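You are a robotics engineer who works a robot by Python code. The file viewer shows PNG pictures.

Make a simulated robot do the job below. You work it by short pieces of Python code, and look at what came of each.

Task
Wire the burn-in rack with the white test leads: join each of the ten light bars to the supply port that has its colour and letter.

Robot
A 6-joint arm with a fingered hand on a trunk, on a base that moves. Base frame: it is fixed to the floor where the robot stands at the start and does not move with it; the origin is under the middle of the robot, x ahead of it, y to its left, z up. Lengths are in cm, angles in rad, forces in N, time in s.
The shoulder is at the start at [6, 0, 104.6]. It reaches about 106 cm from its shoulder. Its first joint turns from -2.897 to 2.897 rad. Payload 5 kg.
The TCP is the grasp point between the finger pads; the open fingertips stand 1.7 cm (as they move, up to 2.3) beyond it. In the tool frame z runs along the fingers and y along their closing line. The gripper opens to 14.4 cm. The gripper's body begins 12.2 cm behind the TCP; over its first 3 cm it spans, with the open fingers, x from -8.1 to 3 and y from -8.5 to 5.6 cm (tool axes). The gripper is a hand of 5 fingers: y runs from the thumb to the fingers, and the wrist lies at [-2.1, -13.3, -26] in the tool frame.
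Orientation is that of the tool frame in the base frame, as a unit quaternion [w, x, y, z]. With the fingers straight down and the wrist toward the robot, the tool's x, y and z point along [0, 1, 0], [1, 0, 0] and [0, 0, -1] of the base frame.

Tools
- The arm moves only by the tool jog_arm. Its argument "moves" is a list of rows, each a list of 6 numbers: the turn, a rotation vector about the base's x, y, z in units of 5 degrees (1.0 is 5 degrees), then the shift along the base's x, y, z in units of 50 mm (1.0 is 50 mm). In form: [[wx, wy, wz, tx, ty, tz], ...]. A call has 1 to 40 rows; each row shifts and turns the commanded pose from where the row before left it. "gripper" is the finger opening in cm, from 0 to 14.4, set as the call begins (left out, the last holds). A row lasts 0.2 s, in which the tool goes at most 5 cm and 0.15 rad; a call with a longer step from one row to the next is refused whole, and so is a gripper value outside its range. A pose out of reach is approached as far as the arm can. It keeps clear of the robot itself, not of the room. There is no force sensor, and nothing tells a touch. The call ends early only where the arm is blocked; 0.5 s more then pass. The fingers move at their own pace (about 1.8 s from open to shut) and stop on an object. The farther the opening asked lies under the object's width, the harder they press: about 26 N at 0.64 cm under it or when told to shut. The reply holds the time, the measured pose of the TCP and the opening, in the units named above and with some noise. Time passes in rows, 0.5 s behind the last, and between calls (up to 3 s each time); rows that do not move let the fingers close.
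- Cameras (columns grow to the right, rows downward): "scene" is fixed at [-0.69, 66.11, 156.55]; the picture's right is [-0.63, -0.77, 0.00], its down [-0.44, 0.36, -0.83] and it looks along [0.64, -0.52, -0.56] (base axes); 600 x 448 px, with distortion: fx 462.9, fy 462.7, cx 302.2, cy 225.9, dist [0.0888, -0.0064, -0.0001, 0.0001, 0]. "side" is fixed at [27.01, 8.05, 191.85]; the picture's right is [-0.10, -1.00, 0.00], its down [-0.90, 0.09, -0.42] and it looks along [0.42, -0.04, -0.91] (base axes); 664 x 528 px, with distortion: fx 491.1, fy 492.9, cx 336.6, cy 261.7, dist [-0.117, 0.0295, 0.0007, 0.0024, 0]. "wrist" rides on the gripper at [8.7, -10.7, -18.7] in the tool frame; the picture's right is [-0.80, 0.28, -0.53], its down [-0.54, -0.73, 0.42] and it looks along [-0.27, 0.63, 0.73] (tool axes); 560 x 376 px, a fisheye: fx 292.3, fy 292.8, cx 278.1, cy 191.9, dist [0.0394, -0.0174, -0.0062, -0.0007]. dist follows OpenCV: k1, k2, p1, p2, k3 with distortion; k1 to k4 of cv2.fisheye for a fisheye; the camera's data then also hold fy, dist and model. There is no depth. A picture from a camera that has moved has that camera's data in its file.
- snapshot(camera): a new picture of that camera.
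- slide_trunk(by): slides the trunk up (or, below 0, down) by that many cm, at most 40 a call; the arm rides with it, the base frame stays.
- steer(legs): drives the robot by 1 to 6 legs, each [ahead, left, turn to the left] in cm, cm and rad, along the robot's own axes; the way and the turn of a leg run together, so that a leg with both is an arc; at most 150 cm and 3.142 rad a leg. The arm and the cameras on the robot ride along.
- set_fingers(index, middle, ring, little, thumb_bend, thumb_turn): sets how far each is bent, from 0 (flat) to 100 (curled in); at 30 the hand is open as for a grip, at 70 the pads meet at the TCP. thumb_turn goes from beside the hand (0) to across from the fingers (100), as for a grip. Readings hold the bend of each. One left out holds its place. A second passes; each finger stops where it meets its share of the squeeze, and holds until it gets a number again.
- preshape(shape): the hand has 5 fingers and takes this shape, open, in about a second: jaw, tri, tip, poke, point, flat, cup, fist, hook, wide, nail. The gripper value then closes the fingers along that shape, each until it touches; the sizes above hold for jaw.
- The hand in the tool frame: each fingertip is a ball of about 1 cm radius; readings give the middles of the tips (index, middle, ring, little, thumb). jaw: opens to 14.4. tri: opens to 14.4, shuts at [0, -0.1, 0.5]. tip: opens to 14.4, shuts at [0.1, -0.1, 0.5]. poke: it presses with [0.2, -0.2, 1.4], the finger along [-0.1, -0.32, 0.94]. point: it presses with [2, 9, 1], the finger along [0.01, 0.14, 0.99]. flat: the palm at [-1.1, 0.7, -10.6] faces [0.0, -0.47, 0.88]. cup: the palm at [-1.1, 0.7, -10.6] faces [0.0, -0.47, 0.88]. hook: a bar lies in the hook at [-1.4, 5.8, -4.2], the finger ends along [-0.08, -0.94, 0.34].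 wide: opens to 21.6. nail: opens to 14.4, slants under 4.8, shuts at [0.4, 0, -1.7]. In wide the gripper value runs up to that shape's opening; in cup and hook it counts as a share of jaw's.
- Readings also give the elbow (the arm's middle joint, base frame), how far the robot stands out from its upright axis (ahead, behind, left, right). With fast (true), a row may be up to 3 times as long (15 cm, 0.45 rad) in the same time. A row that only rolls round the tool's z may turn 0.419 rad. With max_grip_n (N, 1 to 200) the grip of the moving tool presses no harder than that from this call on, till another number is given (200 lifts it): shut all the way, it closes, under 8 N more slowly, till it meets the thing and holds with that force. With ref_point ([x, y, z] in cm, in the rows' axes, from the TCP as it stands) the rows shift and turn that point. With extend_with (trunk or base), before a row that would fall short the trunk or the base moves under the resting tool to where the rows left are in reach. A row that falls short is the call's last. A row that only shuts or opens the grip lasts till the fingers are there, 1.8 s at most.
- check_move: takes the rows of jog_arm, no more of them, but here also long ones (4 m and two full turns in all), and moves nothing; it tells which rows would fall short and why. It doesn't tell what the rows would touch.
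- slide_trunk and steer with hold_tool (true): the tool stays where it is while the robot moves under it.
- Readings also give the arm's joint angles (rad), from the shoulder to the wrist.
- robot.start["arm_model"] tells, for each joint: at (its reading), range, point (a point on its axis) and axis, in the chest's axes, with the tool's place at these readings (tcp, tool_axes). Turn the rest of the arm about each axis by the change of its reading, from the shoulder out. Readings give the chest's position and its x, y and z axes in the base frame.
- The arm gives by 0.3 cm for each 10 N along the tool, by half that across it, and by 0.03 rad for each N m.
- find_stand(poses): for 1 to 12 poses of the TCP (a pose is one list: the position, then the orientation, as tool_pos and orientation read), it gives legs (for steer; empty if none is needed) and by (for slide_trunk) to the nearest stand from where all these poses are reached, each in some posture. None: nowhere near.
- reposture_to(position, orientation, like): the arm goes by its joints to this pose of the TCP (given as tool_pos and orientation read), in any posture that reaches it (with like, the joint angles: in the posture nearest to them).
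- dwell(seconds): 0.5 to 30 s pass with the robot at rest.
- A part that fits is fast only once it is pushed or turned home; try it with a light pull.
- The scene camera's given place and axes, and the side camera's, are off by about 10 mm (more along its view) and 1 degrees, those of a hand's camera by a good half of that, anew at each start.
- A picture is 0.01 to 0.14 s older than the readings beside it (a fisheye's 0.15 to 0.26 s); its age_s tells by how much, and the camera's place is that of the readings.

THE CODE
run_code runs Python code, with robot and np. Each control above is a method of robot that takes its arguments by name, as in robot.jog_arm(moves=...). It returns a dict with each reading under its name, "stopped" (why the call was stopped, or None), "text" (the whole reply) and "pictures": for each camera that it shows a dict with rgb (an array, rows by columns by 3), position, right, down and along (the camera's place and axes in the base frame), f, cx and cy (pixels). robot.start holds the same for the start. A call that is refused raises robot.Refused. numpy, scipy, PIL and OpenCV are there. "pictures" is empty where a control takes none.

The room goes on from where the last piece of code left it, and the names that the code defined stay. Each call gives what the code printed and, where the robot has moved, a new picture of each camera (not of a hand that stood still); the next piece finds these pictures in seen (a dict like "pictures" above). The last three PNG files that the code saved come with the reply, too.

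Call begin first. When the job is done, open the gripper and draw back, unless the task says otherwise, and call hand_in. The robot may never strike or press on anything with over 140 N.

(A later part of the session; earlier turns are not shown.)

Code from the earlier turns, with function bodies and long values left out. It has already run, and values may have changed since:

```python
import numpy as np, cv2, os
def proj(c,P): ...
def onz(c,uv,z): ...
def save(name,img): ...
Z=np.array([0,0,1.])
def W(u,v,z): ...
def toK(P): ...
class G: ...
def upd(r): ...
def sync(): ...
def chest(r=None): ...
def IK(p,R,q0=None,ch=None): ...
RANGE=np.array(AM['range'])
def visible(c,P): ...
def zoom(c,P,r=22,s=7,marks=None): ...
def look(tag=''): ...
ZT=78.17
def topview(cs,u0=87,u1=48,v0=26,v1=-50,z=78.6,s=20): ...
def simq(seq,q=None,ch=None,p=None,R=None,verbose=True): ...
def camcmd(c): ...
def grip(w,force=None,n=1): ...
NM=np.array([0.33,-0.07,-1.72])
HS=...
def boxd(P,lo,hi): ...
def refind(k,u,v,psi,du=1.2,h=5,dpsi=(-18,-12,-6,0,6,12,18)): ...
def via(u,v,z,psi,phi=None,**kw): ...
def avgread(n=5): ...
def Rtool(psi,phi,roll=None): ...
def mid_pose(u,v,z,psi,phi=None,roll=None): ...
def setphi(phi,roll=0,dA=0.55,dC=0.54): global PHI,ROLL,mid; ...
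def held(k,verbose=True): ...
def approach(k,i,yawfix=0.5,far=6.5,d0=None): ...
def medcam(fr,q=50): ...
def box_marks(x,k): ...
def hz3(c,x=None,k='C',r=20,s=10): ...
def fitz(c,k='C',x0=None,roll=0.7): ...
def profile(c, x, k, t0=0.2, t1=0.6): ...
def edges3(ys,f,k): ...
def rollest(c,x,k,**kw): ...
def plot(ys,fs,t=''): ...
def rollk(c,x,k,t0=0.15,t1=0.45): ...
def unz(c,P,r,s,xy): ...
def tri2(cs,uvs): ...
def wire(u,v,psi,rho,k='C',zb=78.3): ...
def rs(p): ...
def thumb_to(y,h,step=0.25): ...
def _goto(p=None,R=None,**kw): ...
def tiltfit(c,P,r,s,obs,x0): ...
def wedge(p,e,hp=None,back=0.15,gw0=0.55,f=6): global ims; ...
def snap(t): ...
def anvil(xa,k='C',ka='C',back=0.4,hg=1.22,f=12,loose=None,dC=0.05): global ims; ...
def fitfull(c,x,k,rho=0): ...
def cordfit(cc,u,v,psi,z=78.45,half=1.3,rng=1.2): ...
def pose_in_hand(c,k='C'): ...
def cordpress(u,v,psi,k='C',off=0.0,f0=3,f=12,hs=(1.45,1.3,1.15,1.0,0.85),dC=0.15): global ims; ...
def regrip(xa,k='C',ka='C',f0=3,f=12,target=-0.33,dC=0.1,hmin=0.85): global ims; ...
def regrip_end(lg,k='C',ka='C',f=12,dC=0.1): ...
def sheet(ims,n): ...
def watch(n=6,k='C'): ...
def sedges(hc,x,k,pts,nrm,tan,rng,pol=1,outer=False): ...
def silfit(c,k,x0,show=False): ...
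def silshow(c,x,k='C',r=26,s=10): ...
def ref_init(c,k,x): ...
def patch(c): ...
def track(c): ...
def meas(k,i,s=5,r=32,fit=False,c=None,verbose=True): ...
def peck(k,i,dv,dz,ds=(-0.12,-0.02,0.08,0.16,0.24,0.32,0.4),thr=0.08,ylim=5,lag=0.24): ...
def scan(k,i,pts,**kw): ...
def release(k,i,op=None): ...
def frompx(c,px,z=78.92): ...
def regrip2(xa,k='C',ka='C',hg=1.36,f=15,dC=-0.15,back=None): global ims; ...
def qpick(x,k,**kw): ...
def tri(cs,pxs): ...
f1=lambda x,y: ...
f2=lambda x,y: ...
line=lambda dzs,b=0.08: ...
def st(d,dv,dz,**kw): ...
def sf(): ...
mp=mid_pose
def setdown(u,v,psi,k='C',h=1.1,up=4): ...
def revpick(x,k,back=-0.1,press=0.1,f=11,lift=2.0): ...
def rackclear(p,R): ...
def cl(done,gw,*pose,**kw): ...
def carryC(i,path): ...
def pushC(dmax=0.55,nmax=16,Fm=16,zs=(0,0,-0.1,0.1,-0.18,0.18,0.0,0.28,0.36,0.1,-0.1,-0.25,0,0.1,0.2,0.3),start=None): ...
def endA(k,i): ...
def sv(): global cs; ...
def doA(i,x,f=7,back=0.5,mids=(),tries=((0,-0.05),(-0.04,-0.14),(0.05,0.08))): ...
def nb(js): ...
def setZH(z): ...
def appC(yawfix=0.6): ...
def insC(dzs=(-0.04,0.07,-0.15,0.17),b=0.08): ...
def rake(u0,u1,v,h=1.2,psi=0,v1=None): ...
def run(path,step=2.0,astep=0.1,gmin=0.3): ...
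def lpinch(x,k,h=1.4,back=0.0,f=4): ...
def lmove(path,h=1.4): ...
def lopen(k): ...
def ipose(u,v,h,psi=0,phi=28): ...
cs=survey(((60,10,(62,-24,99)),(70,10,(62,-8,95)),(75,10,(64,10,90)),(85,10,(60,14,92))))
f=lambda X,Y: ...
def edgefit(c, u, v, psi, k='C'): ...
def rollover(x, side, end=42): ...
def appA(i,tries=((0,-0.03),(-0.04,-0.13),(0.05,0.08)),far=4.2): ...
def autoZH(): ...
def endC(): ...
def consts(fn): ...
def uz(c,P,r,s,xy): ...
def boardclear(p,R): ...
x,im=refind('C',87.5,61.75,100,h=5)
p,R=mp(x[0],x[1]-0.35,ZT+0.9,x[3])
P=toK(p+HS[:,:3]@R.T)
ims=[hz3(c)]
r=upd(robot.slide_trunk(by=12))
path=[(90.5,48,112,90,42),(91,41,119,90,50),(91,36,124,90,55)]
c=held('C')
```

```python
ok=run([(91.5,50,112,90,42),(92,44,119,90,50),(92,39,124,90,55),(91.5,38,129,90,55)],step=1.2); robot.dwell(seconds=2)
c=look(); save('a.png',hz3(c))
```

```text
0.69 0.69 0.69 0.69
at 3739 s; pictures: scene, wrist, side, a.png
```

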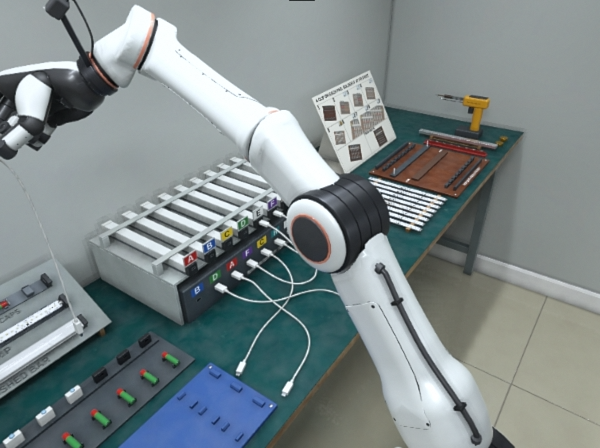

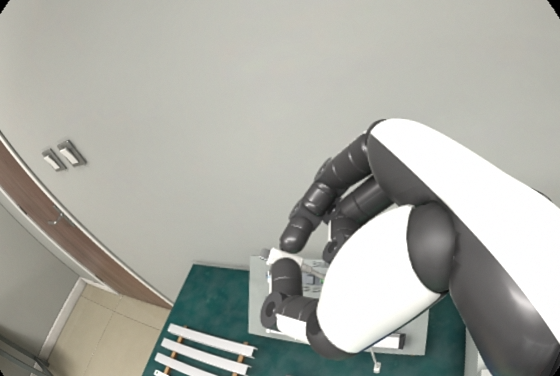

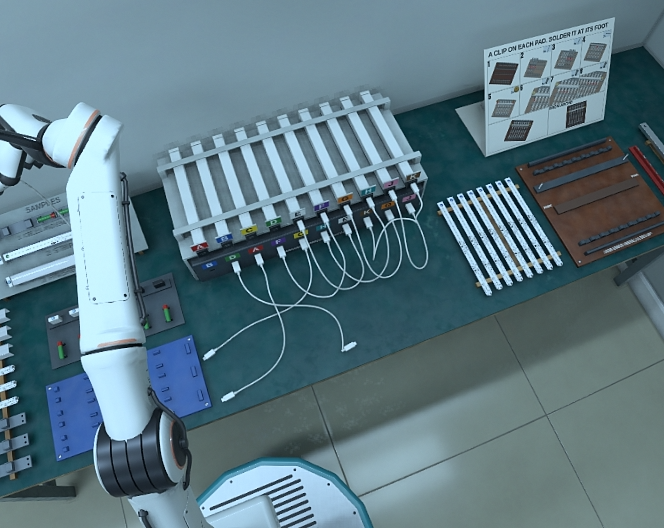

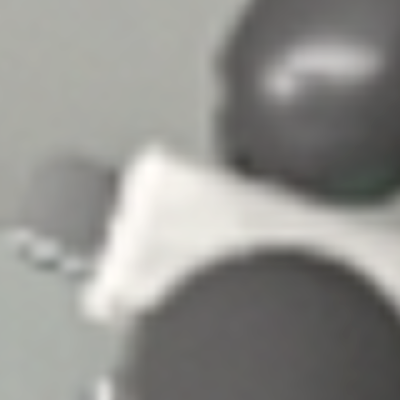

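```python
print('hang',tri([seen['scene'],camcmd(G.views[-1])],[(78,327),(377,368)]))
P=np.array([W(62.7,23,79.5),W(68.7,23,79.5)]); cand=[]
for c in G.views:
    if 'cp' not in c: continue
    d=camcmd(c)
    try:
        if visible(d,P).all():
            q=proj(d,P)
            if (q[:,0]>20).all() and (q[:,0]<540).all() and (q[:,1]>15).all() and (q[:,1]<360).all(): cand.append((np.linalg.norm(d['position']-P.mean(0)),c['id']))
    except Exception as e: pass
cand.sort(); print(len(cand),cand[:5])
sel=[]
for d,i in cand:
    p=toK(camcmd(G.views[i])['position'])
    if all(np.linalg.norm(p-q)>7 for q,_ in sel): sel.append((p,i))
    if len(sel)==6: break
print(sel)
save('a.png',sheet([zoom(camcmd(G.views[i]),P.mean(0),80,3) for p,i in sel],3))
save('b.png',topview(cs))
```

```text
hang [92.763 35.189 85.156]
184 [(np.float64(20.763148152444444), 1854), (np.float64(20.763148152444444), 1855), (np.float64(20.763148152444444), 1856), (np.float64(20.93800909418872), 1857), (np.float64(20.96454115205676), 1334)]
[(array([64.379, 12.966, 97.63 ]), 1854), (array([55.514, 16.916, 98.426]), 1728), (array([50.042, 13.296, 95.376]), 213), (array([60.082,  7.423, 98.58 ]), 1490), (array([50.736,  4.399, 98.126]), 225), (array([ 47.115,  12.608, 102.085]), 1566)]
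at 3739 s; pictures: a.png, b.png
```

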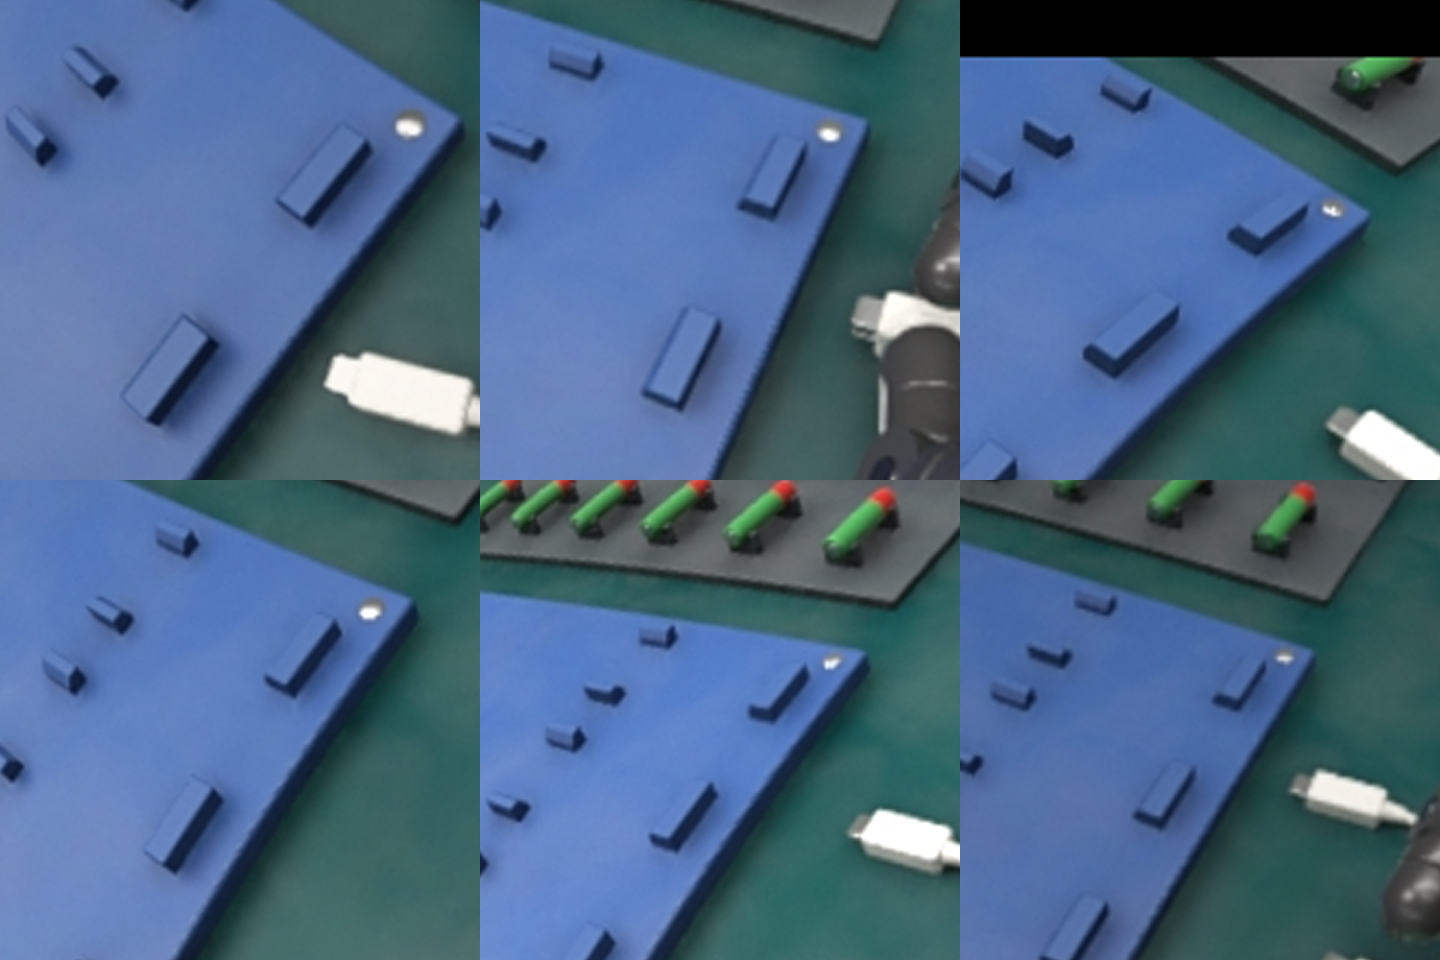

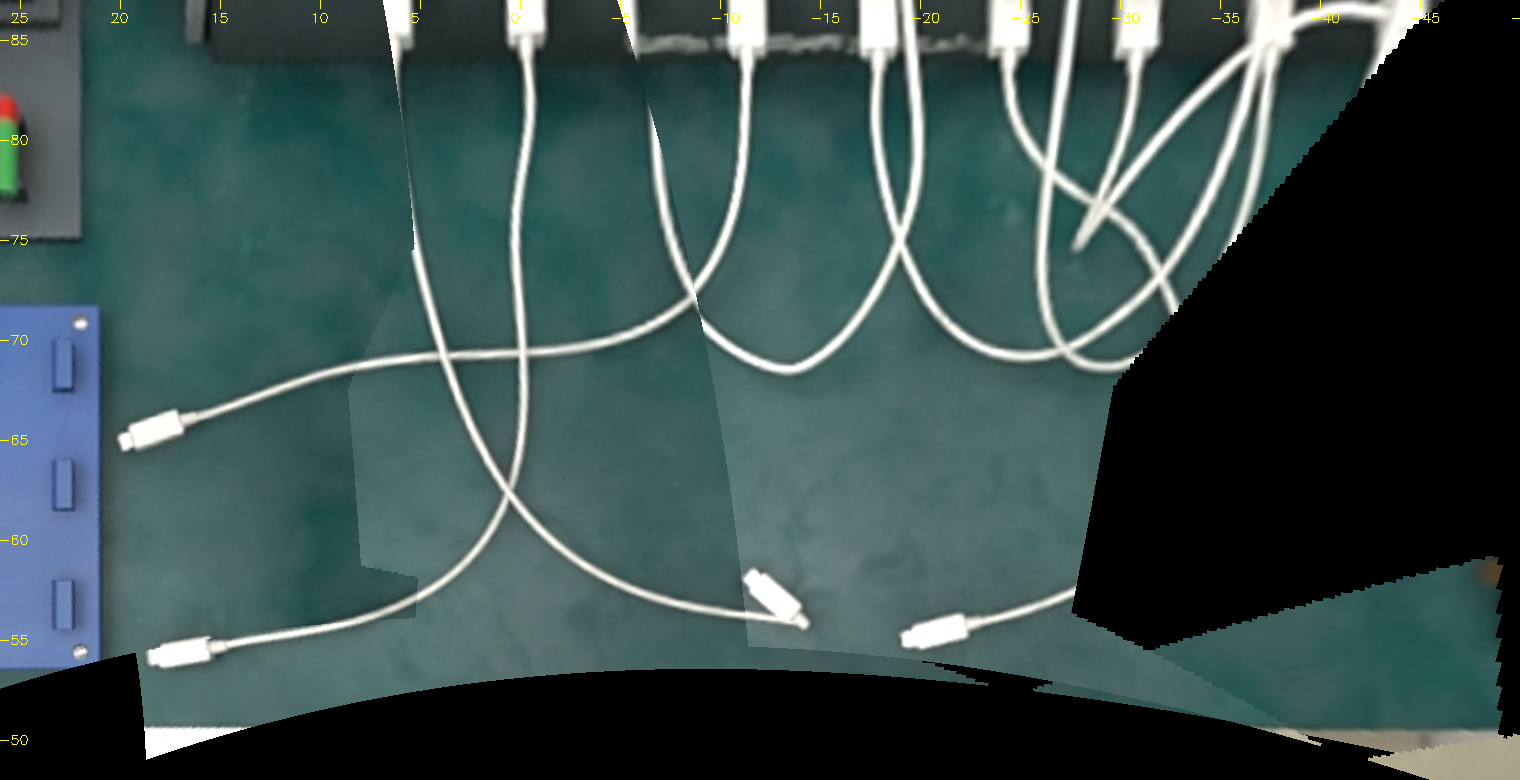

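```python
p1=[(90,38,132,90,55),(76,36,132,70,55),(64,34,132,30,55),(63,30,132,-20,55),(63,26,132,-60,55),(63,24,132,-90,55)]
print(simq([mp(*p) for p in p1]))
cp0,cR0=chest()
for dl,df in ((-40,-5),(-45,-5)):
    sh=dl*cR0[:,1]+df*cR0[:,0]; ch=(cp0+sh,cR0); p,R=mp(*p1[-1]); q,_=IK(p,R,np.array([0.2,0,0,1.5,-1.2,1.5,2.0]))
    print(dl,toK(p+sh),q)
    p2=[(58,-30,128,-90,55),(58,-34,121,-90,55),(57,-42,113,-92,50),(55.5,-52,102,-92,42),(54.5,-62,90,-92,32),(54,-68,82,-92,28),(54,-69,79.3,-92,28)]
    print(simq([mp(*a) for a in p2],q=q,ch=ch,p=p+sh,R=R))
```

```text
[ 90.07   39.22  130.743] [ 0.184  0.525  0.     0.696  0.457  1.498 -0.23 ] E 0.00 marg 0.66 q6min 1.47 wrist [ 76.77   16.717 143.936]
[ 76.483  37.122 130.743] [ 0.17  -0.175  0.     1.574  0.459  1.034  0.056] E 0.00 marg 0.94 q6min 1.03 wrist [ 56.289  20.526 143.936]
[ 65.091  34.549 130.743] [-0.398 -0.601  0.     1.895 -1.011  1.145  1.631] E 0.00 marg 0.67 q6min 0.82 wrist [ 38.954  34.816 143.936]
[ 64.122  29.517 130.743] [-0.674 -0.187  0.     1.585 -1.988  2.338  1.822] E 0.00 marg 0.52 q6min 1.28 wrist [ 47.526  49.711 143.936]
[ 63.549  24.909 130.743] [-0.465  0.068  0.     1.37  -2.647  3.142  1.4  ] E 6.20 marg -0.28 q6min 2.48 wrist [ 63.816  51.046 143.936]
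[ 62.93   22.78  130.743] [-0.291  0.111  0.     1.384 -2.489  3.142  1.722] E 15.84 marg -0.28 q6min 3.14 wrist [ 76.23   45.283 143.936]
False
-40 [ 58.916 -17.332 130.759] [-0.291  0.111  0.     1.384 -2.489  3.142  1.722]
[ 57.93  -31.22  126.743] [-0.058  0.148  0.     1.381 -2.554  3.142  1.576] E 14.29 marg -0.28 q6min 3.14 wrist [ 71.23   -8.717 139.936]
[ 57.93  -35.22  119.743] [ 0.004  0.23   0.     1.414 -2.494  3.142  1.654] E 6.51 marg -0.28 q6min 3.14 wrist [ 71.23  -12.717 132.936]
[ 56.891 -43.102 111.642] [ 0.168  0.334  0.     1.403 -2.808  3.548  1.246] E 2.16 marg -0.69 q6min 3.14 wrist [ 70.926 -22.312 126.745]
[ 55.398 -52.903 100.501] [ 0.381  0.416  0.     1.493 -3.161  4.098  0.768] E 0.00 marg -1.24 q6min 3.70 wrist [ 69.352 -34.42  118.418]
[ 54.408 -62.629  88.366] [ 0.584  0.634  0.     1.389 -3.27   4.399  0.452] E 0.00 marg -1.54 q6min 4.16 wrist [ 68.243 -47.544 109.303]
[ 53.912 -68.513  80.326] [ 0.683  0.826  0.     1.247 -3.313  4.517  0.319] E 0.00 marg -1.65 q6min 4.44 wrist [ 67.695 -54.926 102.297]
[ 53.912 -69.513  77.626] [ 0.695  0.881  0.     1.222 -3.338  4.555  0.313] E 0.00 marg -1.69 q6min 4.56 wrist [ 67.695 -55.926  99.597]
False
-45 [ 59.039 -22.33  130.76 ] [-0.291  0.111  0.     1.384 -2.489  3.142  1.722]
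[ 57.93  -31.22  126.743] [-0.144  0.119  0.     1.431 -2.506  3.142  1.664] E 14.46 marg -0.28 q6min 3.14 wrist [ 71.23   -8.717 139.936]
[ 57.93  -35.22  119.743] [-0.083  0.191  0.     1.475 -2.444  3.142  1.741] E 8.70 marg -0.28 q6min 3.14 wrist [ 71.23  -12.717 132.936]
[ 56.891 -43.102 111.642] [ 0.08   0.315  0.     1.429 -2.519  3.293  1.559] E 4.08 marg -0.43 q6min 3.14 wrist [ 70.926 -22.312 126.745]
[ 55.398 -52.903 100.501] [ 0.298  0.369  0.     1.559 -3.078  4.034  0.88 ] E 0.00 marg -1.17 q6min 3.55 wrist [ 69.352 -34.42  118.418]
[ 54.408 -62.629  88.366] [ 0.515  0.562  0.     1.505 -3.234  4.389  0.532] E 0.00 marg -1.53 q6min 4.11 wrist [ 68.243 -47.544 109.303]
[ 53.912 -68.513  80.326] [ 0.622  0.74   0.     1.397 -3.3    4.536  0.392] E 0.00 marg -1.67 q6min 4.43 wrist [ 67.695 -54.926 102.297]
[ 53.912 -69.513  77.626] [ 0.635  0.794  0.     1.377 -3.328  4.58   0.387] E 0.00 marg -1.72 q6min 4.58 wrist [ 67.695 -55.926  99.597]
False
at 3739 s; pictures: none, as the robot has not moved
```

```python
print(RANGE)
for dl,df in ((-15,0),(-22,0),(-28,0)):
  for dzc in (10,20):
    for ph,ps in ((15,-90),(28,-90),(28,-75)):
        sh=dl*cR0[:,1]+df*cR0[:,0]+dzc*Z; ch=(cp0+sh,cR0); q=np.array([-0.6,0.2,0,1.5,-1.5,2.0,2.0]); out=[]
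        for a in [(58,-27,126),(58,-31,120),(56.5,-42,108),(55,-55,94),(54,-66,79.3)]:
            q,e=IK(*mp(*a,ps,ph),q,ch); out.append('%.1f|%.2f %.2f %.2f %.2f'%(e,q[3],q[4],q[5],q[6]))
        print(dl,dzc,ph,ps,out)
```

```text
[[-2.862  2.862]
 [-1.466  2.059]
 [ 0.     0.   ]
 [ 0.035  2.566]
 [-2.862  2.862]
 [-2.862  2.862]
 [-3.002  3.002]]
-15 10 15 -90 ['1.4|1.00 -2.17 3.14 0.93', '0.0|1.00 -2.55 3.54 0.54', '0.0|1.00 -2.94 4.04 0.14', '0.0|0.54 -3.06 4.17 -0.06', '4.8|0.21 -3.23 4.46 -0.25']
-15 10 28 -90 ['0.0|1.11 -1.91 2.74 1.48', '0.0|1.20 -1.63 2.42 1.78', '0.0|1.22 -1.39 2.00 2.06', '0.0|0.93 -1.32 1.77 2.12', '2.1|0.21 -1.32 1.74 1.97']
-15 10 28 -75 ['0.0|1.33 -1.60 2.30 1.67', '0.0|1.42 -1.46 2.07 1.86', '0.0|1.45 -1.31 1.68 2.08', '0.0|1.23 -1.27 1.41 2.18', '0.0|0.64 -1.25 1.37 2.08']
-15 20 15 -90 ['0.0|1.22 -1.54 2.52 1.63', '0.0|1.26 -1.37 2.29 1.81', '0.0|1.16 -1.23 1.97 1.95', '0.0|0.62 -1.25 1.91 1.85', '5.7|0.21 -1.17 1.66 1.89']
-15 20 28 -90 ['0.0|1.38 -1.52 2.32 1.98', '0.0|1.42 -1.40 2.11 2.13', '0.0|1.35 -1.29 1.79 2.30', '0.0|0.95 -1.28 1.63 2.29', '3.3|0.21 -1.27 1.58 2.12']
-15 20 28 -75 ['0.0|1.57 -1.41 2.02 2.01', '0.0|1.61 -1.33 1.83 2.14', '0.0|1.57 -1.27 1.49 2.31', '0.0|1.24 -1.28 1.29 2.36', '0.0|0.31 -1.25 1.39 2.05']
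-22 10 15 -90 ['1.8|1.18 -2.11 3.14 1.06', '0.0|1.19 -1.73 2.75 1.44', '0.0|1.25 -1.33 2.19 1.83', '0.0|1.02 -1.23 1.91 1.92', '0.7|0.21 -1.31 2.00 1.69']
-22 10 28 -90 ['0.0|1.24 -2.04 2.93 1.42', '0.0|1.35 -1.64 2.50 1.84', '0.0|1.42 -1.36 2.01 2.16', '0.0|1.24 -1.28 1.70 2.29', '0.0|0.73 -1.28 1.62 2.23']
-22 10 28 -75 ['0.0|1.43 -1.67 2.43 1.69', '0.0|1.53 -1.49 2.17 1.91', '0.0|1.62 -1.31 1.72 2.16', '0.0|1.48 -1.27 1.39 2.32', '0.0|1.09 -1.28 1.25 2.34']
-22 20 15 -90 ['0.0|1.37 -1.51 2.56 1.73', '0.0|1.42 -1.33 2.29 1.92', '0.0|1.39 -1.17 1.92 2.09', '0.0|1.06 -1.15 1.73 2.10', '1.6|0.21 -1.22 1.82 1.86']
-22 20 28 -90 ['0.0|1.49 -1.52 2.40 2.04', '0.0|1.55 -1.38 2.16 2.21', '0.0|1.53 -1.25 1.78 2.41', '0.0|1.25 -1.24 1.55 2.46', '0.0|0.51 -1.28 1.59 2.26']
-22 20 28 -75 ['0.0|1.66 -1.42 2.12 2.06', '0.0|1.72 -1.33 1.90 2.21', '0.0|1.73 -1.26 1.52 2.40', '0.0|1.49 -1.29 1.26 2.51', '0.0|0.97 -1.30 1.19 2.44']
-28 10 15 -90 ['2.6|1.31 -2.05 3.14 1.19', '0.0|1.30 -1.73 2.81 1.49', '0.0|1.41 -1.29 2.18 1.93', '0.0|1.27 -1.17 1.83 2.07', '0.0|0.84 -1.17 1.73 2.03']
-28 10 28 -90 ['0.8|1.35 -2.19 3.14 1.34', '0.0|1.43 -1.67 2.59 1.87', '0.0|1.55 -1.34 2.04 2.24', '0.0|1.44 -1.25 1.67 2.40', '0.0|1.08 -1.25 1.52 2.43']
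-28 10 28 -75 ['0.0|1.48 -1.75 2.58 1.68', '0.0|1.60 -1.52 2.27 1.93', '0.0|1.73 -1.30 1.77 2.23', '0.0|1.65 -1.27 1.40 2.42', '0.0|1.34 -1.30 1.21 2.50']
-28 20 15 -90 ['0.0|1.46 -1.50 2.61 1.79', '0.0|1.53 -1.30 2.32 2.00', '0.0|1.54 -1.13 1.90 2.19', '0.0|1.30 -1.10 1.65 2.24', '0.0|0.70 -1.14 1.65 2.11']
-28 20 28 -90 ['0.0|1.56 -1.53 2.49 2.07', '0.0|1.63 -1.36 2.22 2.27', '0.0|1.66 -1.22 1.80 2.49', '0.0|1.45 -1.22 1.52 2.58', '0.0|0.96 -1.25 1.44 2.52']
-28 20 28 -75 ['0.0|1.71 -1.44 2.22 2.09', '0.0|1.79 -1.33 1.99 2.25', '0.0|1.84 -1.24 1.56 2.47', '0.0|1.66 -1.29 1.26 2.62', '0.0|1.24 -1.34 1.14 2.63']
at 3739 s; pictures: none, as the robot has not moved
```

```python
p1=[(90,38,132,90,55),(78,36,132,70,48),(68,32,132,35,38),(66,30,131,0,30)]
print(simq([mp(*p) for p in p1]))
ok=run(p1,step=1.3,astep=0.08)
r=upd(robot.slide_trunk(by=17,hold_tool=True)); print(r['stopped'],r['grip_width'],r['trunk travel left (down, up)']); sync(); print(toK(G.p+G.R@NM))
c=look(); save('a.png',hz3(c))
```

```text
[ 90.07   39.22  130.743] [ 0.184  0.525  0.     0.696  0.457  1.498 -0.23 ] E 0.00 marg 0.66 q6min 1.47 wrist [ 76.77   16.717 143.936]
[ 78.427  36.97  130.604] [ 0.123 -0.088  0.     1.425  0.256  1.104  0.125] E 0.00 marg 0.94 q6min 1.10 wrist [ 58.84   22.042 146.441]
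[ 68.695  32.401 130.441] [-0.233 -0.364  0.     1.588 -0.829  1.347  1.089] E 0.00 marg 0.98 q6min 1.06 wrist [ 46.598  33.165 149.637]
[ 66.574  29.93  129.345] [-0.464 -0.121  0.     1.343 -1.573  2.165  1.262] E 0.00 marg 0.70 q6min 1.45 wrist [ 51.756  43.23  150.812]
True
0.69 0.66 0.55 0.52 None 0.52 [-55.5, 3.5]
[ 66.213  29.8   130.915]
at 3755 s; pictures: scene, wrist, side, a.png
```

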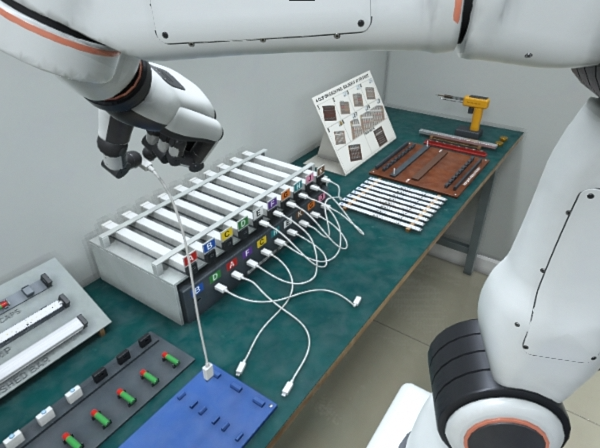

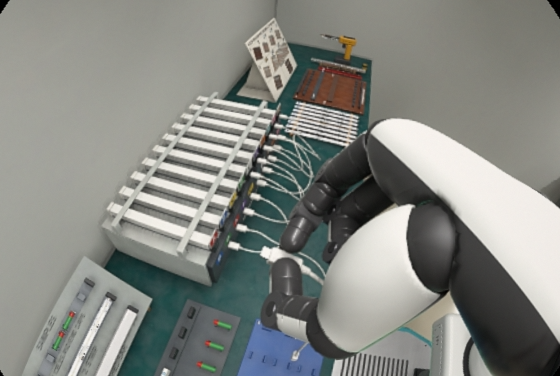

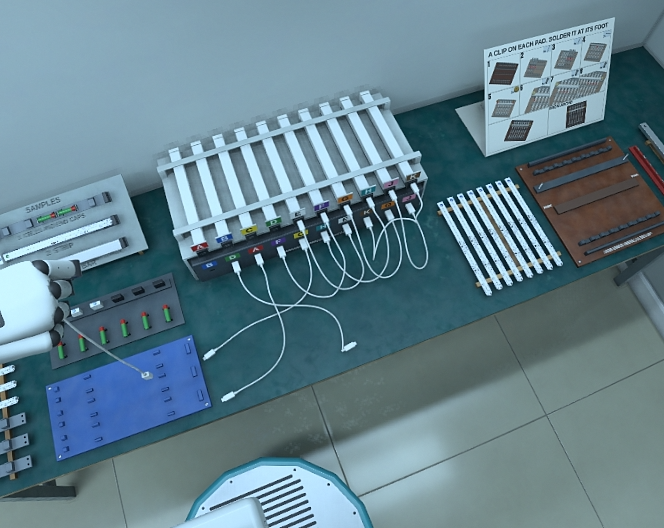

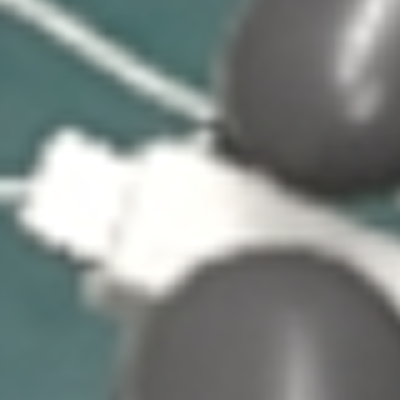

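```python
r=upd(robot.steer(legs=[[0,-24,0]],hold_tool=True)); print(r['stopped'],r['grip_width'],r['robot x, y, heading'],r['fingertips'][0],r['fingertips'][4]); sync(); print(toK(G.p+G.R@NM))
p2=[(66,12,130,-15,35),(64,-8,130,-45,35),(62,-24,128,-72,32),(61.5,-28,124,-80,30),(60.5,-33,119,-85,28),(58,-43,108,-90,28),(55.5,-55,94,-92,28),(54.5,-63,84,-92,28),(54.5,-66,79.3,-92,28)]
print(simq([mp(*p) for p in p2]))
c=look(); save('a.png',hz3(c))
```

```text
None 0.52 [13.01, 4.56, 0.288] [0.49, 1.23, -1.49] [0.37, -1.36, -1.88]
[ 66.22   29.839 130.954]
[ 66.674  11.747 128.402] [-0.64  -0.045  0.     1.742 -1.533  2.089  2.   ] E 0.00 marg 0.65 q6min 2.09 wrist [ 54.05   28.899 148.495]
[ 64.457  -8.556 128.402] [-0.22  -0.042  0.     1.74  -1.577  2.206  2.002] E 0.00 marg 0.66 q6min 2.12 wrist [ 62.1    12.61  148.495]
[ 62.129 -24.622 126.366] [ 0.179  0.162  0.     1.535 -1.586  2.316  1.962] E 0.00 marg 0.55 q6min 2.22 wrist [ 69.97   -5.715 147.303]
[ 61.531 -28.578 122.345] [ 0.282  0.263  0.     1.492 -1.523  2.296  2.028] E 0.00 marg 0.56 q6min 2.30 wrist [ 72.055 -11.675 143.812]
[ 60.475 -33.52  117.326] [ 0.394  0.352  0.     1.482 -1.421  2.18   2.117] E 0.00 marg 0.61 q6min 2.18 wrist [ 72.499 -18.354 139.297]
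[ 57.93  -43.516 106.326] [ 0.574  0.544  0.     1.477 -1.287  1.883  2.327] E 0.00 marg 0.67 q6min 1.88 wrist [ 71.23  -29.456 128.297]
[ 55.412 -55.513  92.326] [ 0.752  0.883  0.     1.277 -1.244  1.631  2.439] E 0.00 marg 0.56 q6min 1.63 wrist [ 69.195 -41.926 114.297]
[ 54.412 -63.513  82.326] [ 0.846  1.205  0.     0.942 -1.256  1.572  2.397] E 0.00 marg 0.56 q6min 1.57 wrist [ 68.195 -49.926 104.297]
[ 54.412 -66.513  77.626] [ 0.874  1.405  0.     0.679 -1.27   1.607  2.32 ] E 0.00 marg 0.63 q6min 1.58 wrist [ 68.195 -52.926  99.597]
True
at 3761 s; pictures: scene, wrist, side, a.png
```

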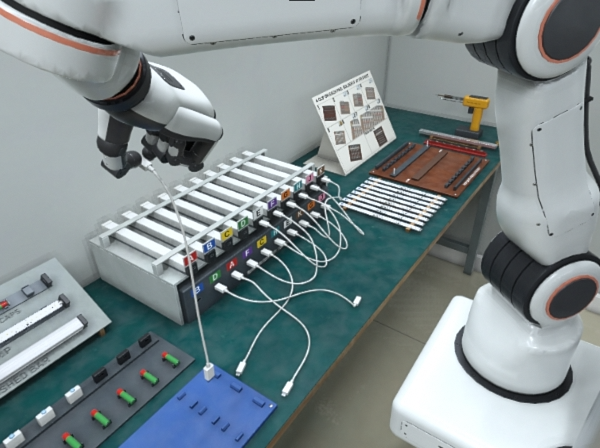

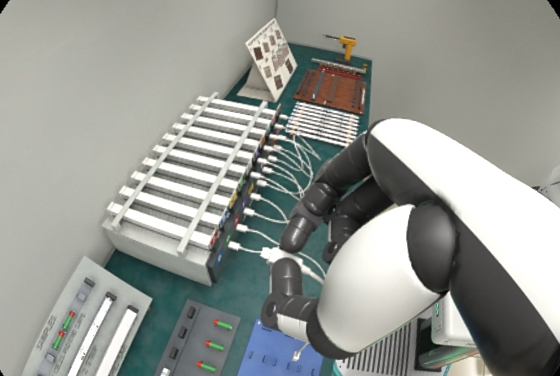

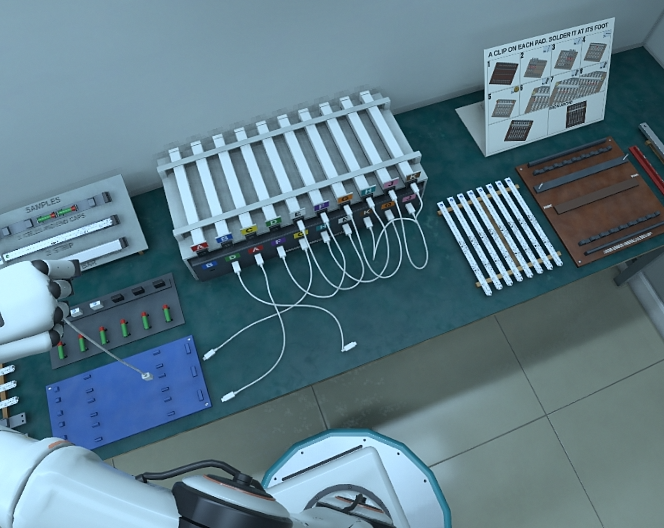

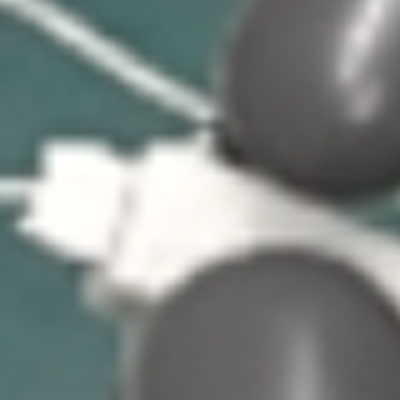

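```python
ok=run([(66,12,130,-15,38),(64.5,-8,129.5,-45,38),(62.5,-24,128,-75,34),(62,-28,127,-88,32)],step=1.2,astep=0.06); robot.dwell(seconds=2)
c=camcmd(look()); save('a.png',sheet([hz3(c),cv2.resize(zoom(c,W(62,-25,83),40,5),(400,400))],2))
```

```text
0.52 0.52 0.52 0.51
at 3777 s; pictures: scene, wrist, side, a.png
```

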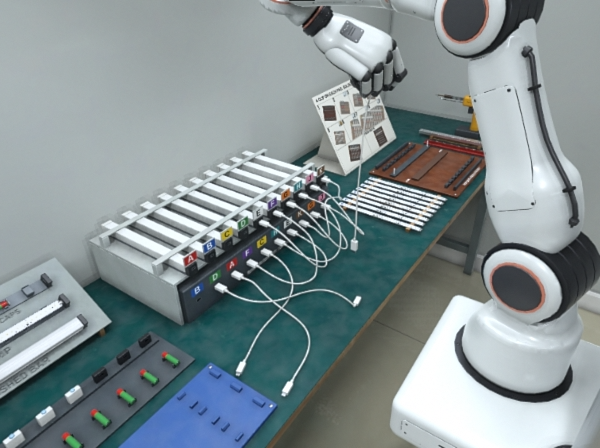

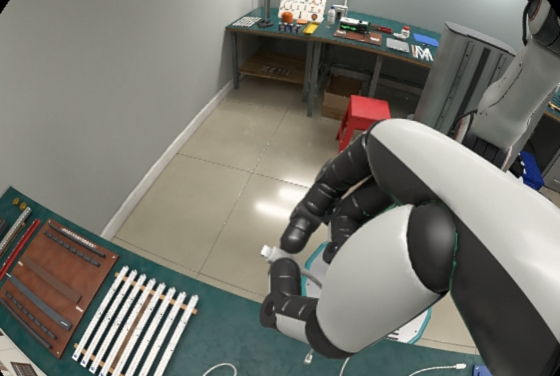

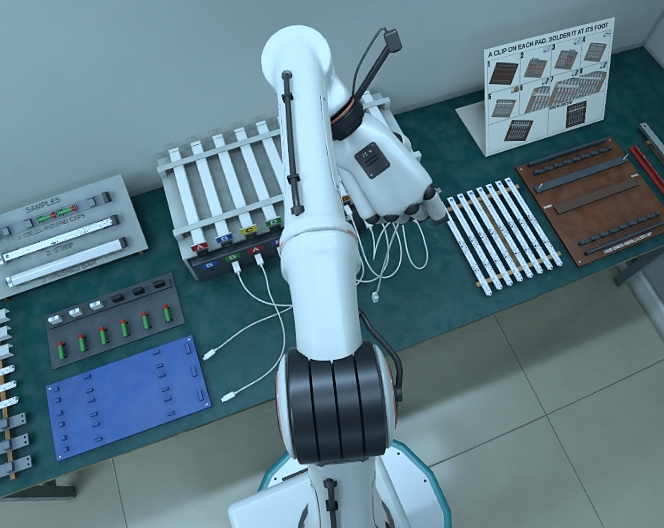

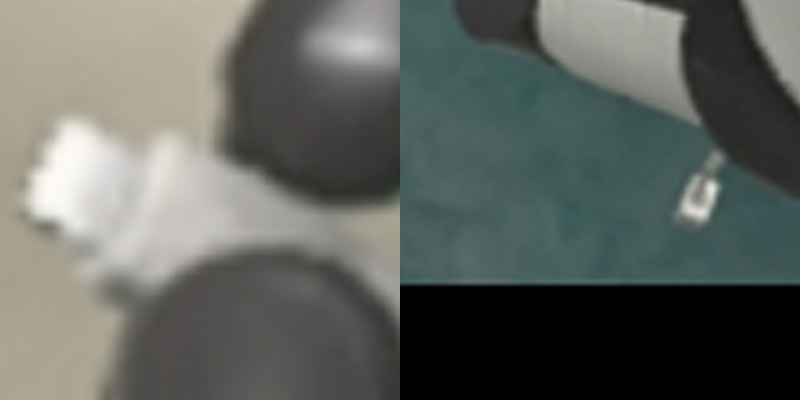

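```python
print('hang',tri([seen['scene'],c,seen['side']],[(354,245),(308,358),(375,298)]), toK(onz(c,np.array([[308,358.]]),83.5)))
save('a.png',topview([c],u0=75,u1=46,v0=5,v1=-75,z=79.2))
```

```text
hang [ 61.676 -21.49   85.544] [[ 60.788 -21.386  83.5  ]]
at 3777 s; pictures: a.png
```

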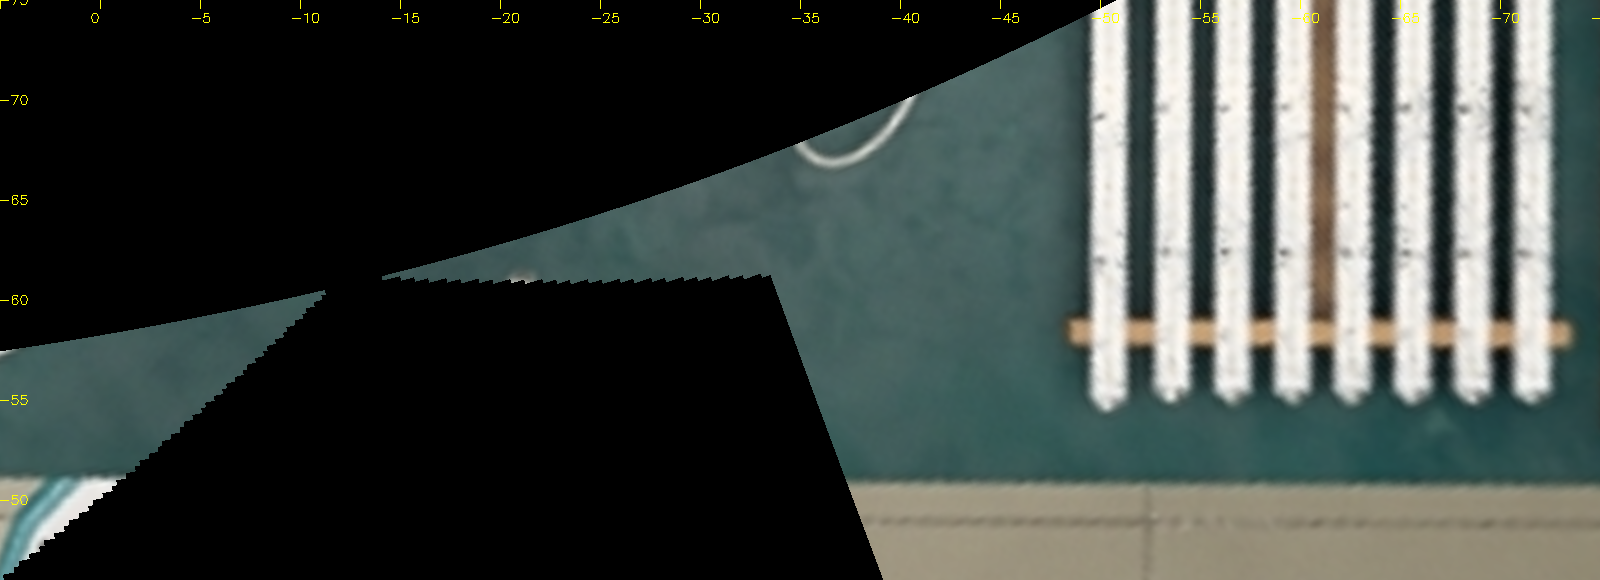

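```python
p3=[(65.5,-9.5,126,-86,32),(65.3,-10.5,123.2,-88,32),(64.5,-16,121.3,-90,32),(63.5,-23,116.5,-92,30),(62.3,-30,109,-94,28),(61,-36.5,99,-95,28),(60,-41.5,89,-96,28),(59.3,-44,82.5,-96,28)]
ok=simq([mp(*p) for p in p3]+[mp(59,-44.5,79.3,-96)]); print(ok)
if ok:
    run(p3[:1],step=1.0,astep=0.06); robot.dwell(seconds=2.5)
    run(p3[1:4],step=0.9,astep=0.06); robot.dwell(seconds=0.5)
    c=camcmd(look()); save('a.png',sheet([hz3(c),cv2.resize(zoom(c,W(64,-6,79),40,5),(400,400))],2))
```

```text
[ 65.474 -10.135 124.366] [-0.053  0.354  0.     1.336 -2.085  3.142  1.654] E 0.90 marg -0.28 q6min 2.64 wrist [ 77.657   6.314 145.303]
[ 65.252 -11.134 121.566] [-0.028  0.392  0.     1.346 -1.886  2.964  1.867] E 0.00 marg -0.10 q6min 2.96 wrist [ 78.001   4.88  142.503]
[ 64.43  -16.632 119.666] [ 0.075  0.389  0.     1.396 -1.656  2.683  2.088] E 0.00 marg 0.07 q6min 2.68 wrist [ 77.73   -1.073 140.603]
[ 63.41  -23.571 114.845] [ 0.215  0.424  0.     1.452 -1.442  2.395  2.261] E 0.00 marg 0.29 q6min 2.39 wrist [ 77.219  -9.226 136.312]
[ 62.194 -30.51  107.326] [ 0.352  0.518  0.     1.488 -1.277  2.123  2.407] E 0.00 marg 0.55 q6min 2.12 wrist [ 76.443 -17.412 129.297]
[ 60.885 -37.008  97.326] [ 0.463  0.68   0.     1.494 -1.18   1.854  2.572] E 0.00 marg 0.43 q6min 1.85 wrist [ 75.36  -24.16  119.297]
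[ 59.876 -42.006  87.326] [ 0.543  0.883  0.     1.418 -1.142  1.675  2.685] E 0.00 marg 0.32 q6min 1.68 wrist [ 74.573 -29.413 109.297]
[ 59.176 -44.506  80.826] [ 0.583  1.022  0.     1.346 -1.135  1.583  2.742] E 0.00 marg 0.26 q6min 1.58 wrist [ 73.873 -31.913 102.797]
[ 58.876 -45.006  77.626] [ 0.592  1.088  0.     1.314 -1.13   1.544  2.774] E 0.00 marg 0.23 q6min 1.54 wrist [ 73.573 -32.413  99.597]
False
at 3777 s; pictures: none, as the robot has not moved
```

```python
p3=[(66.5,-10.5,126,-70,32),(66.3,-11.3,123.2,-73,32),(65,-16.5,121.3,-82,32),(63.7,-23,116.5,-90,30),(62.3,-30,109,-94,28),(61,-36.5,99,-95,28),(60,-41.5,89,-96,28),(59.3,-44,82.5,-96,28)]
ok=simq([mp(*p) for p in p3]+[mp(59,-44.5,79.3,-96)]); print(ok)
if ok:
    run(p3[:1],step=1.0,astep=0.06); robot.dwell(seconds=2.5)
    run(p3[1:4],step=0.9,astep=0.06); robot.dwell(seconds=0.5)
    c=camcmd(look()); save('a.png',sheet([hz3(c),cv2.resize(zoom(c,W(64,-6,79),40,5),(400,400))],2))
```

```text
[ 66.65  -11.117 124.366] [-0.09   0.269  0.     1.446 -1.687  2.581  1.967] E 0.00 marg 0.28 q6min 2.57 wrist [ 73.827   8.052 145.303]
[ 66.418 -11.924 121.566] [-0.067  0.294  0.     1.481 -1.603  2.51   2.085] E 0.00 marg 0.35 q6min 2.51 wrist [ 74.588   6.843 142.503]
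[ 65.019 -17.135 119.666] [ 0.055  0.337  0.     1.469 -1.568  2.497  2.144] E 0.00 marg 0.36 q6min 2.50 wrist [ 76.024   0.123 140.603]
[ 63.63  -23.574 114.845] [ 0.208  0.413  0.     1.468 -1.433  2.362  2.263] E 0.00 marg 0.42 q6min 2.36 wrist [ 76.93   -8.756 136.312]
[ 62.194 -30.51  107.326] [ 0.352  0.518  0.     1.488 -1.277  2.123  2.407] E 0.00 marg 0.57 q6min 2.12 wrist [ 76.443 -17.412 129.297]
[ 60.885 -37.008  97.326] [ 0.463  0.68   0.     1.494 -1.18   1.854  2.572] E 0.00 marg 0.43 q6min 1.85 wrist [ 75.36  -24.16  119.297]
[ 59.876 -42.006  87.326] [ 0.543  0.883  0.     1.418 -1.142  1.675  2.685] E 0.00 marg 0.32 q6min 1.68 wrist [ 74.573 -29.413 109.297]
[ 59.176 -44.506  80.826] [ 0.583  1.022  0.     1.346 -1.135  1.583  2.742] E 0.00 marg 0.26 q6min 1.58 wrist [ 73.873 -31.913 102.797]
[ 58.876 -45.006  77.626] [ 0.592  1.088  0.     1.314 -1.13   1.544  2.774] E 0.00 marg 0.23 q6min 1.54 wrist [ 73.573 -32.413  99.597]
True
0.58 0.58 0.58 0.58
at 3792 s; pictures: scene, wrist, side, a.png
```

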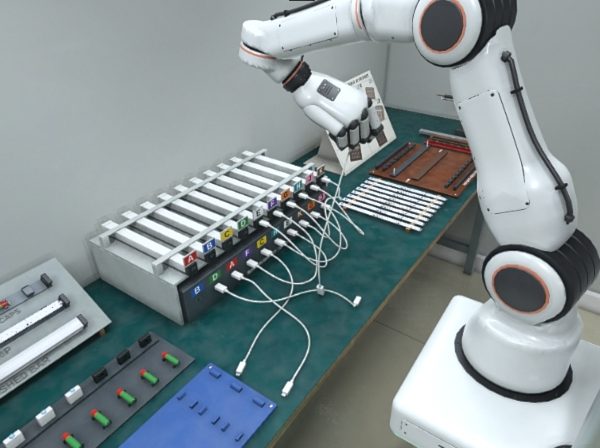

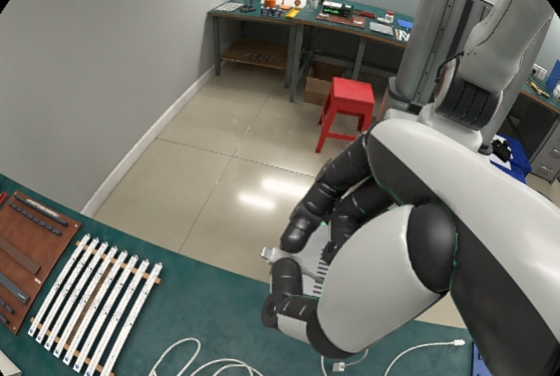

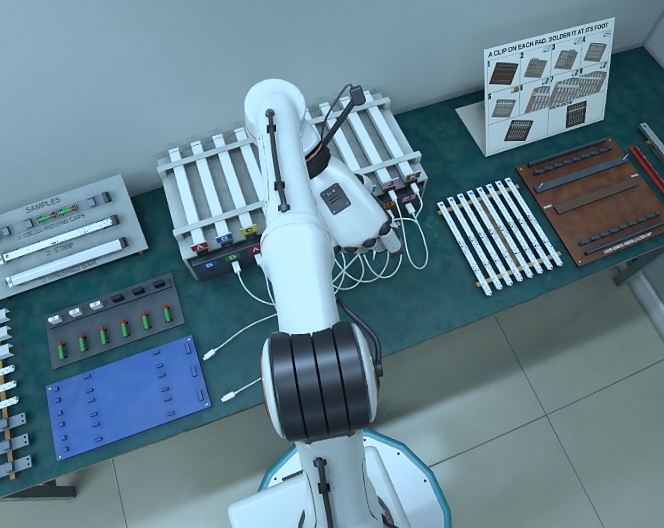

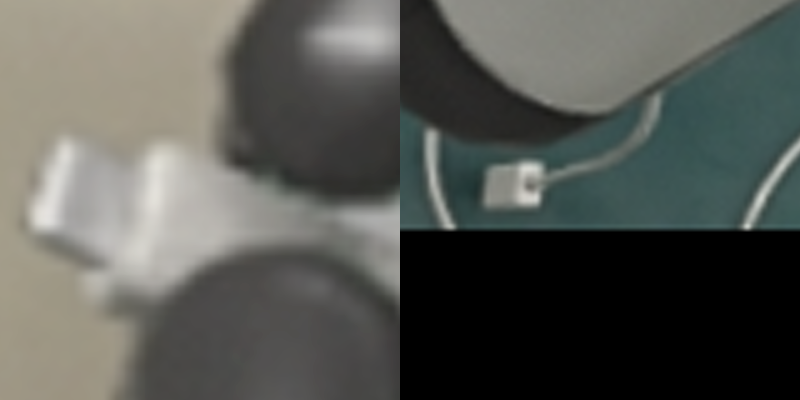

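```python
run([(64.5,-18,122,-85,32),(66,-13,125.5,-75,32)],step=0.9,astep=0.06); robot.dwell(seconds=2.5)
c=camcmd(look()); sc=robot.snapshot(camera='scene')['pictures']['scene']
save('a.png',sheet([cv2.resize(zoom(sc,W(64,-6,83),35,8),(560,560)),cv2.resize(zoom(c,W(64,-6,81),35,8),(560,560))],2))
```

```text
0.58 0.58
at 3799 s; pictures: scene, wrist, side, a.png
```

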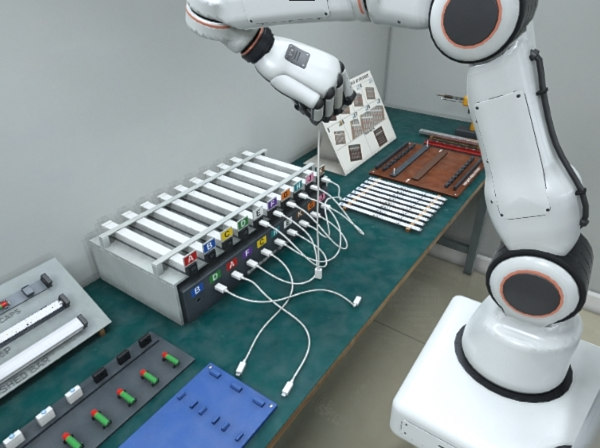

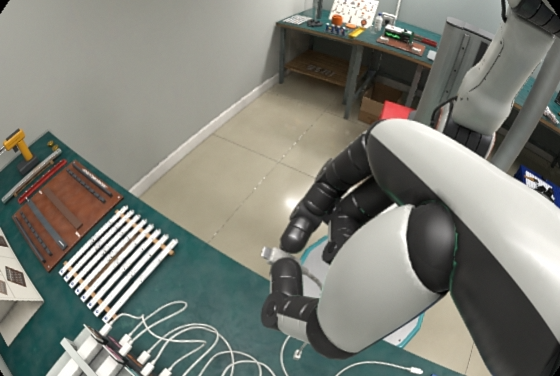

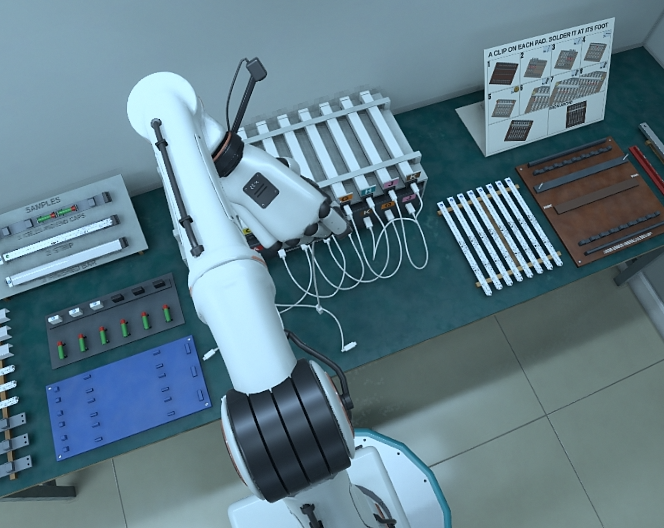

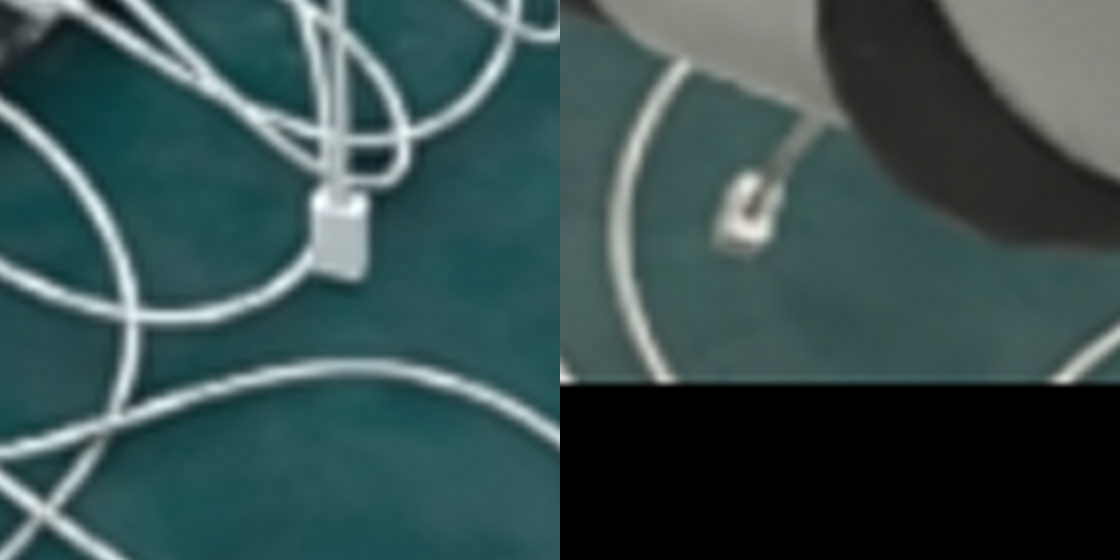

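```python
p3=[(66.8,-9.0,125,-68,32),(66.8,-9.0,123.2,-68,32),(66.2,-14,122.9,-76,32),(65.4,-19,122.1,-83,32),(64.6,-24,120.8,-88,32),(63.8,-29,118.5,-90,30)]
ok=simq([mp(*p) for p in p3],verbose=False); print(ok); ims=[]
def both(P=W(64,-6,81)):
    c=camcmd(look()); sc=robot.snapshot(camera='scene')['pictures']['scene']
    return [cv2.resize(zoom(sc,P,35,8),(400,400)),cv2.resize(zoom(c,P,35,8),(400,400))]
if ok:
    run(p3[:1],step=1.0,astep=0.06); robot.dwell(seconds=2.5)
    run(p3[1:2],step=0.6); ims+=both()
    run(p3[2:4],step=0.9,astep=0.06); ims+=both()
    run(p3[4:5],step=0.9,astep=0.06); ims+=both()
    run(p3[5:],step=0.9,astep=0.06); ims+=both()
    save('a.png',sheet(ims,4))
```

```text
True
0.58 0.57 0.57 0.51 0.55 0.55
at 3813 s; pictures: scene, wrist, side, a.png
```

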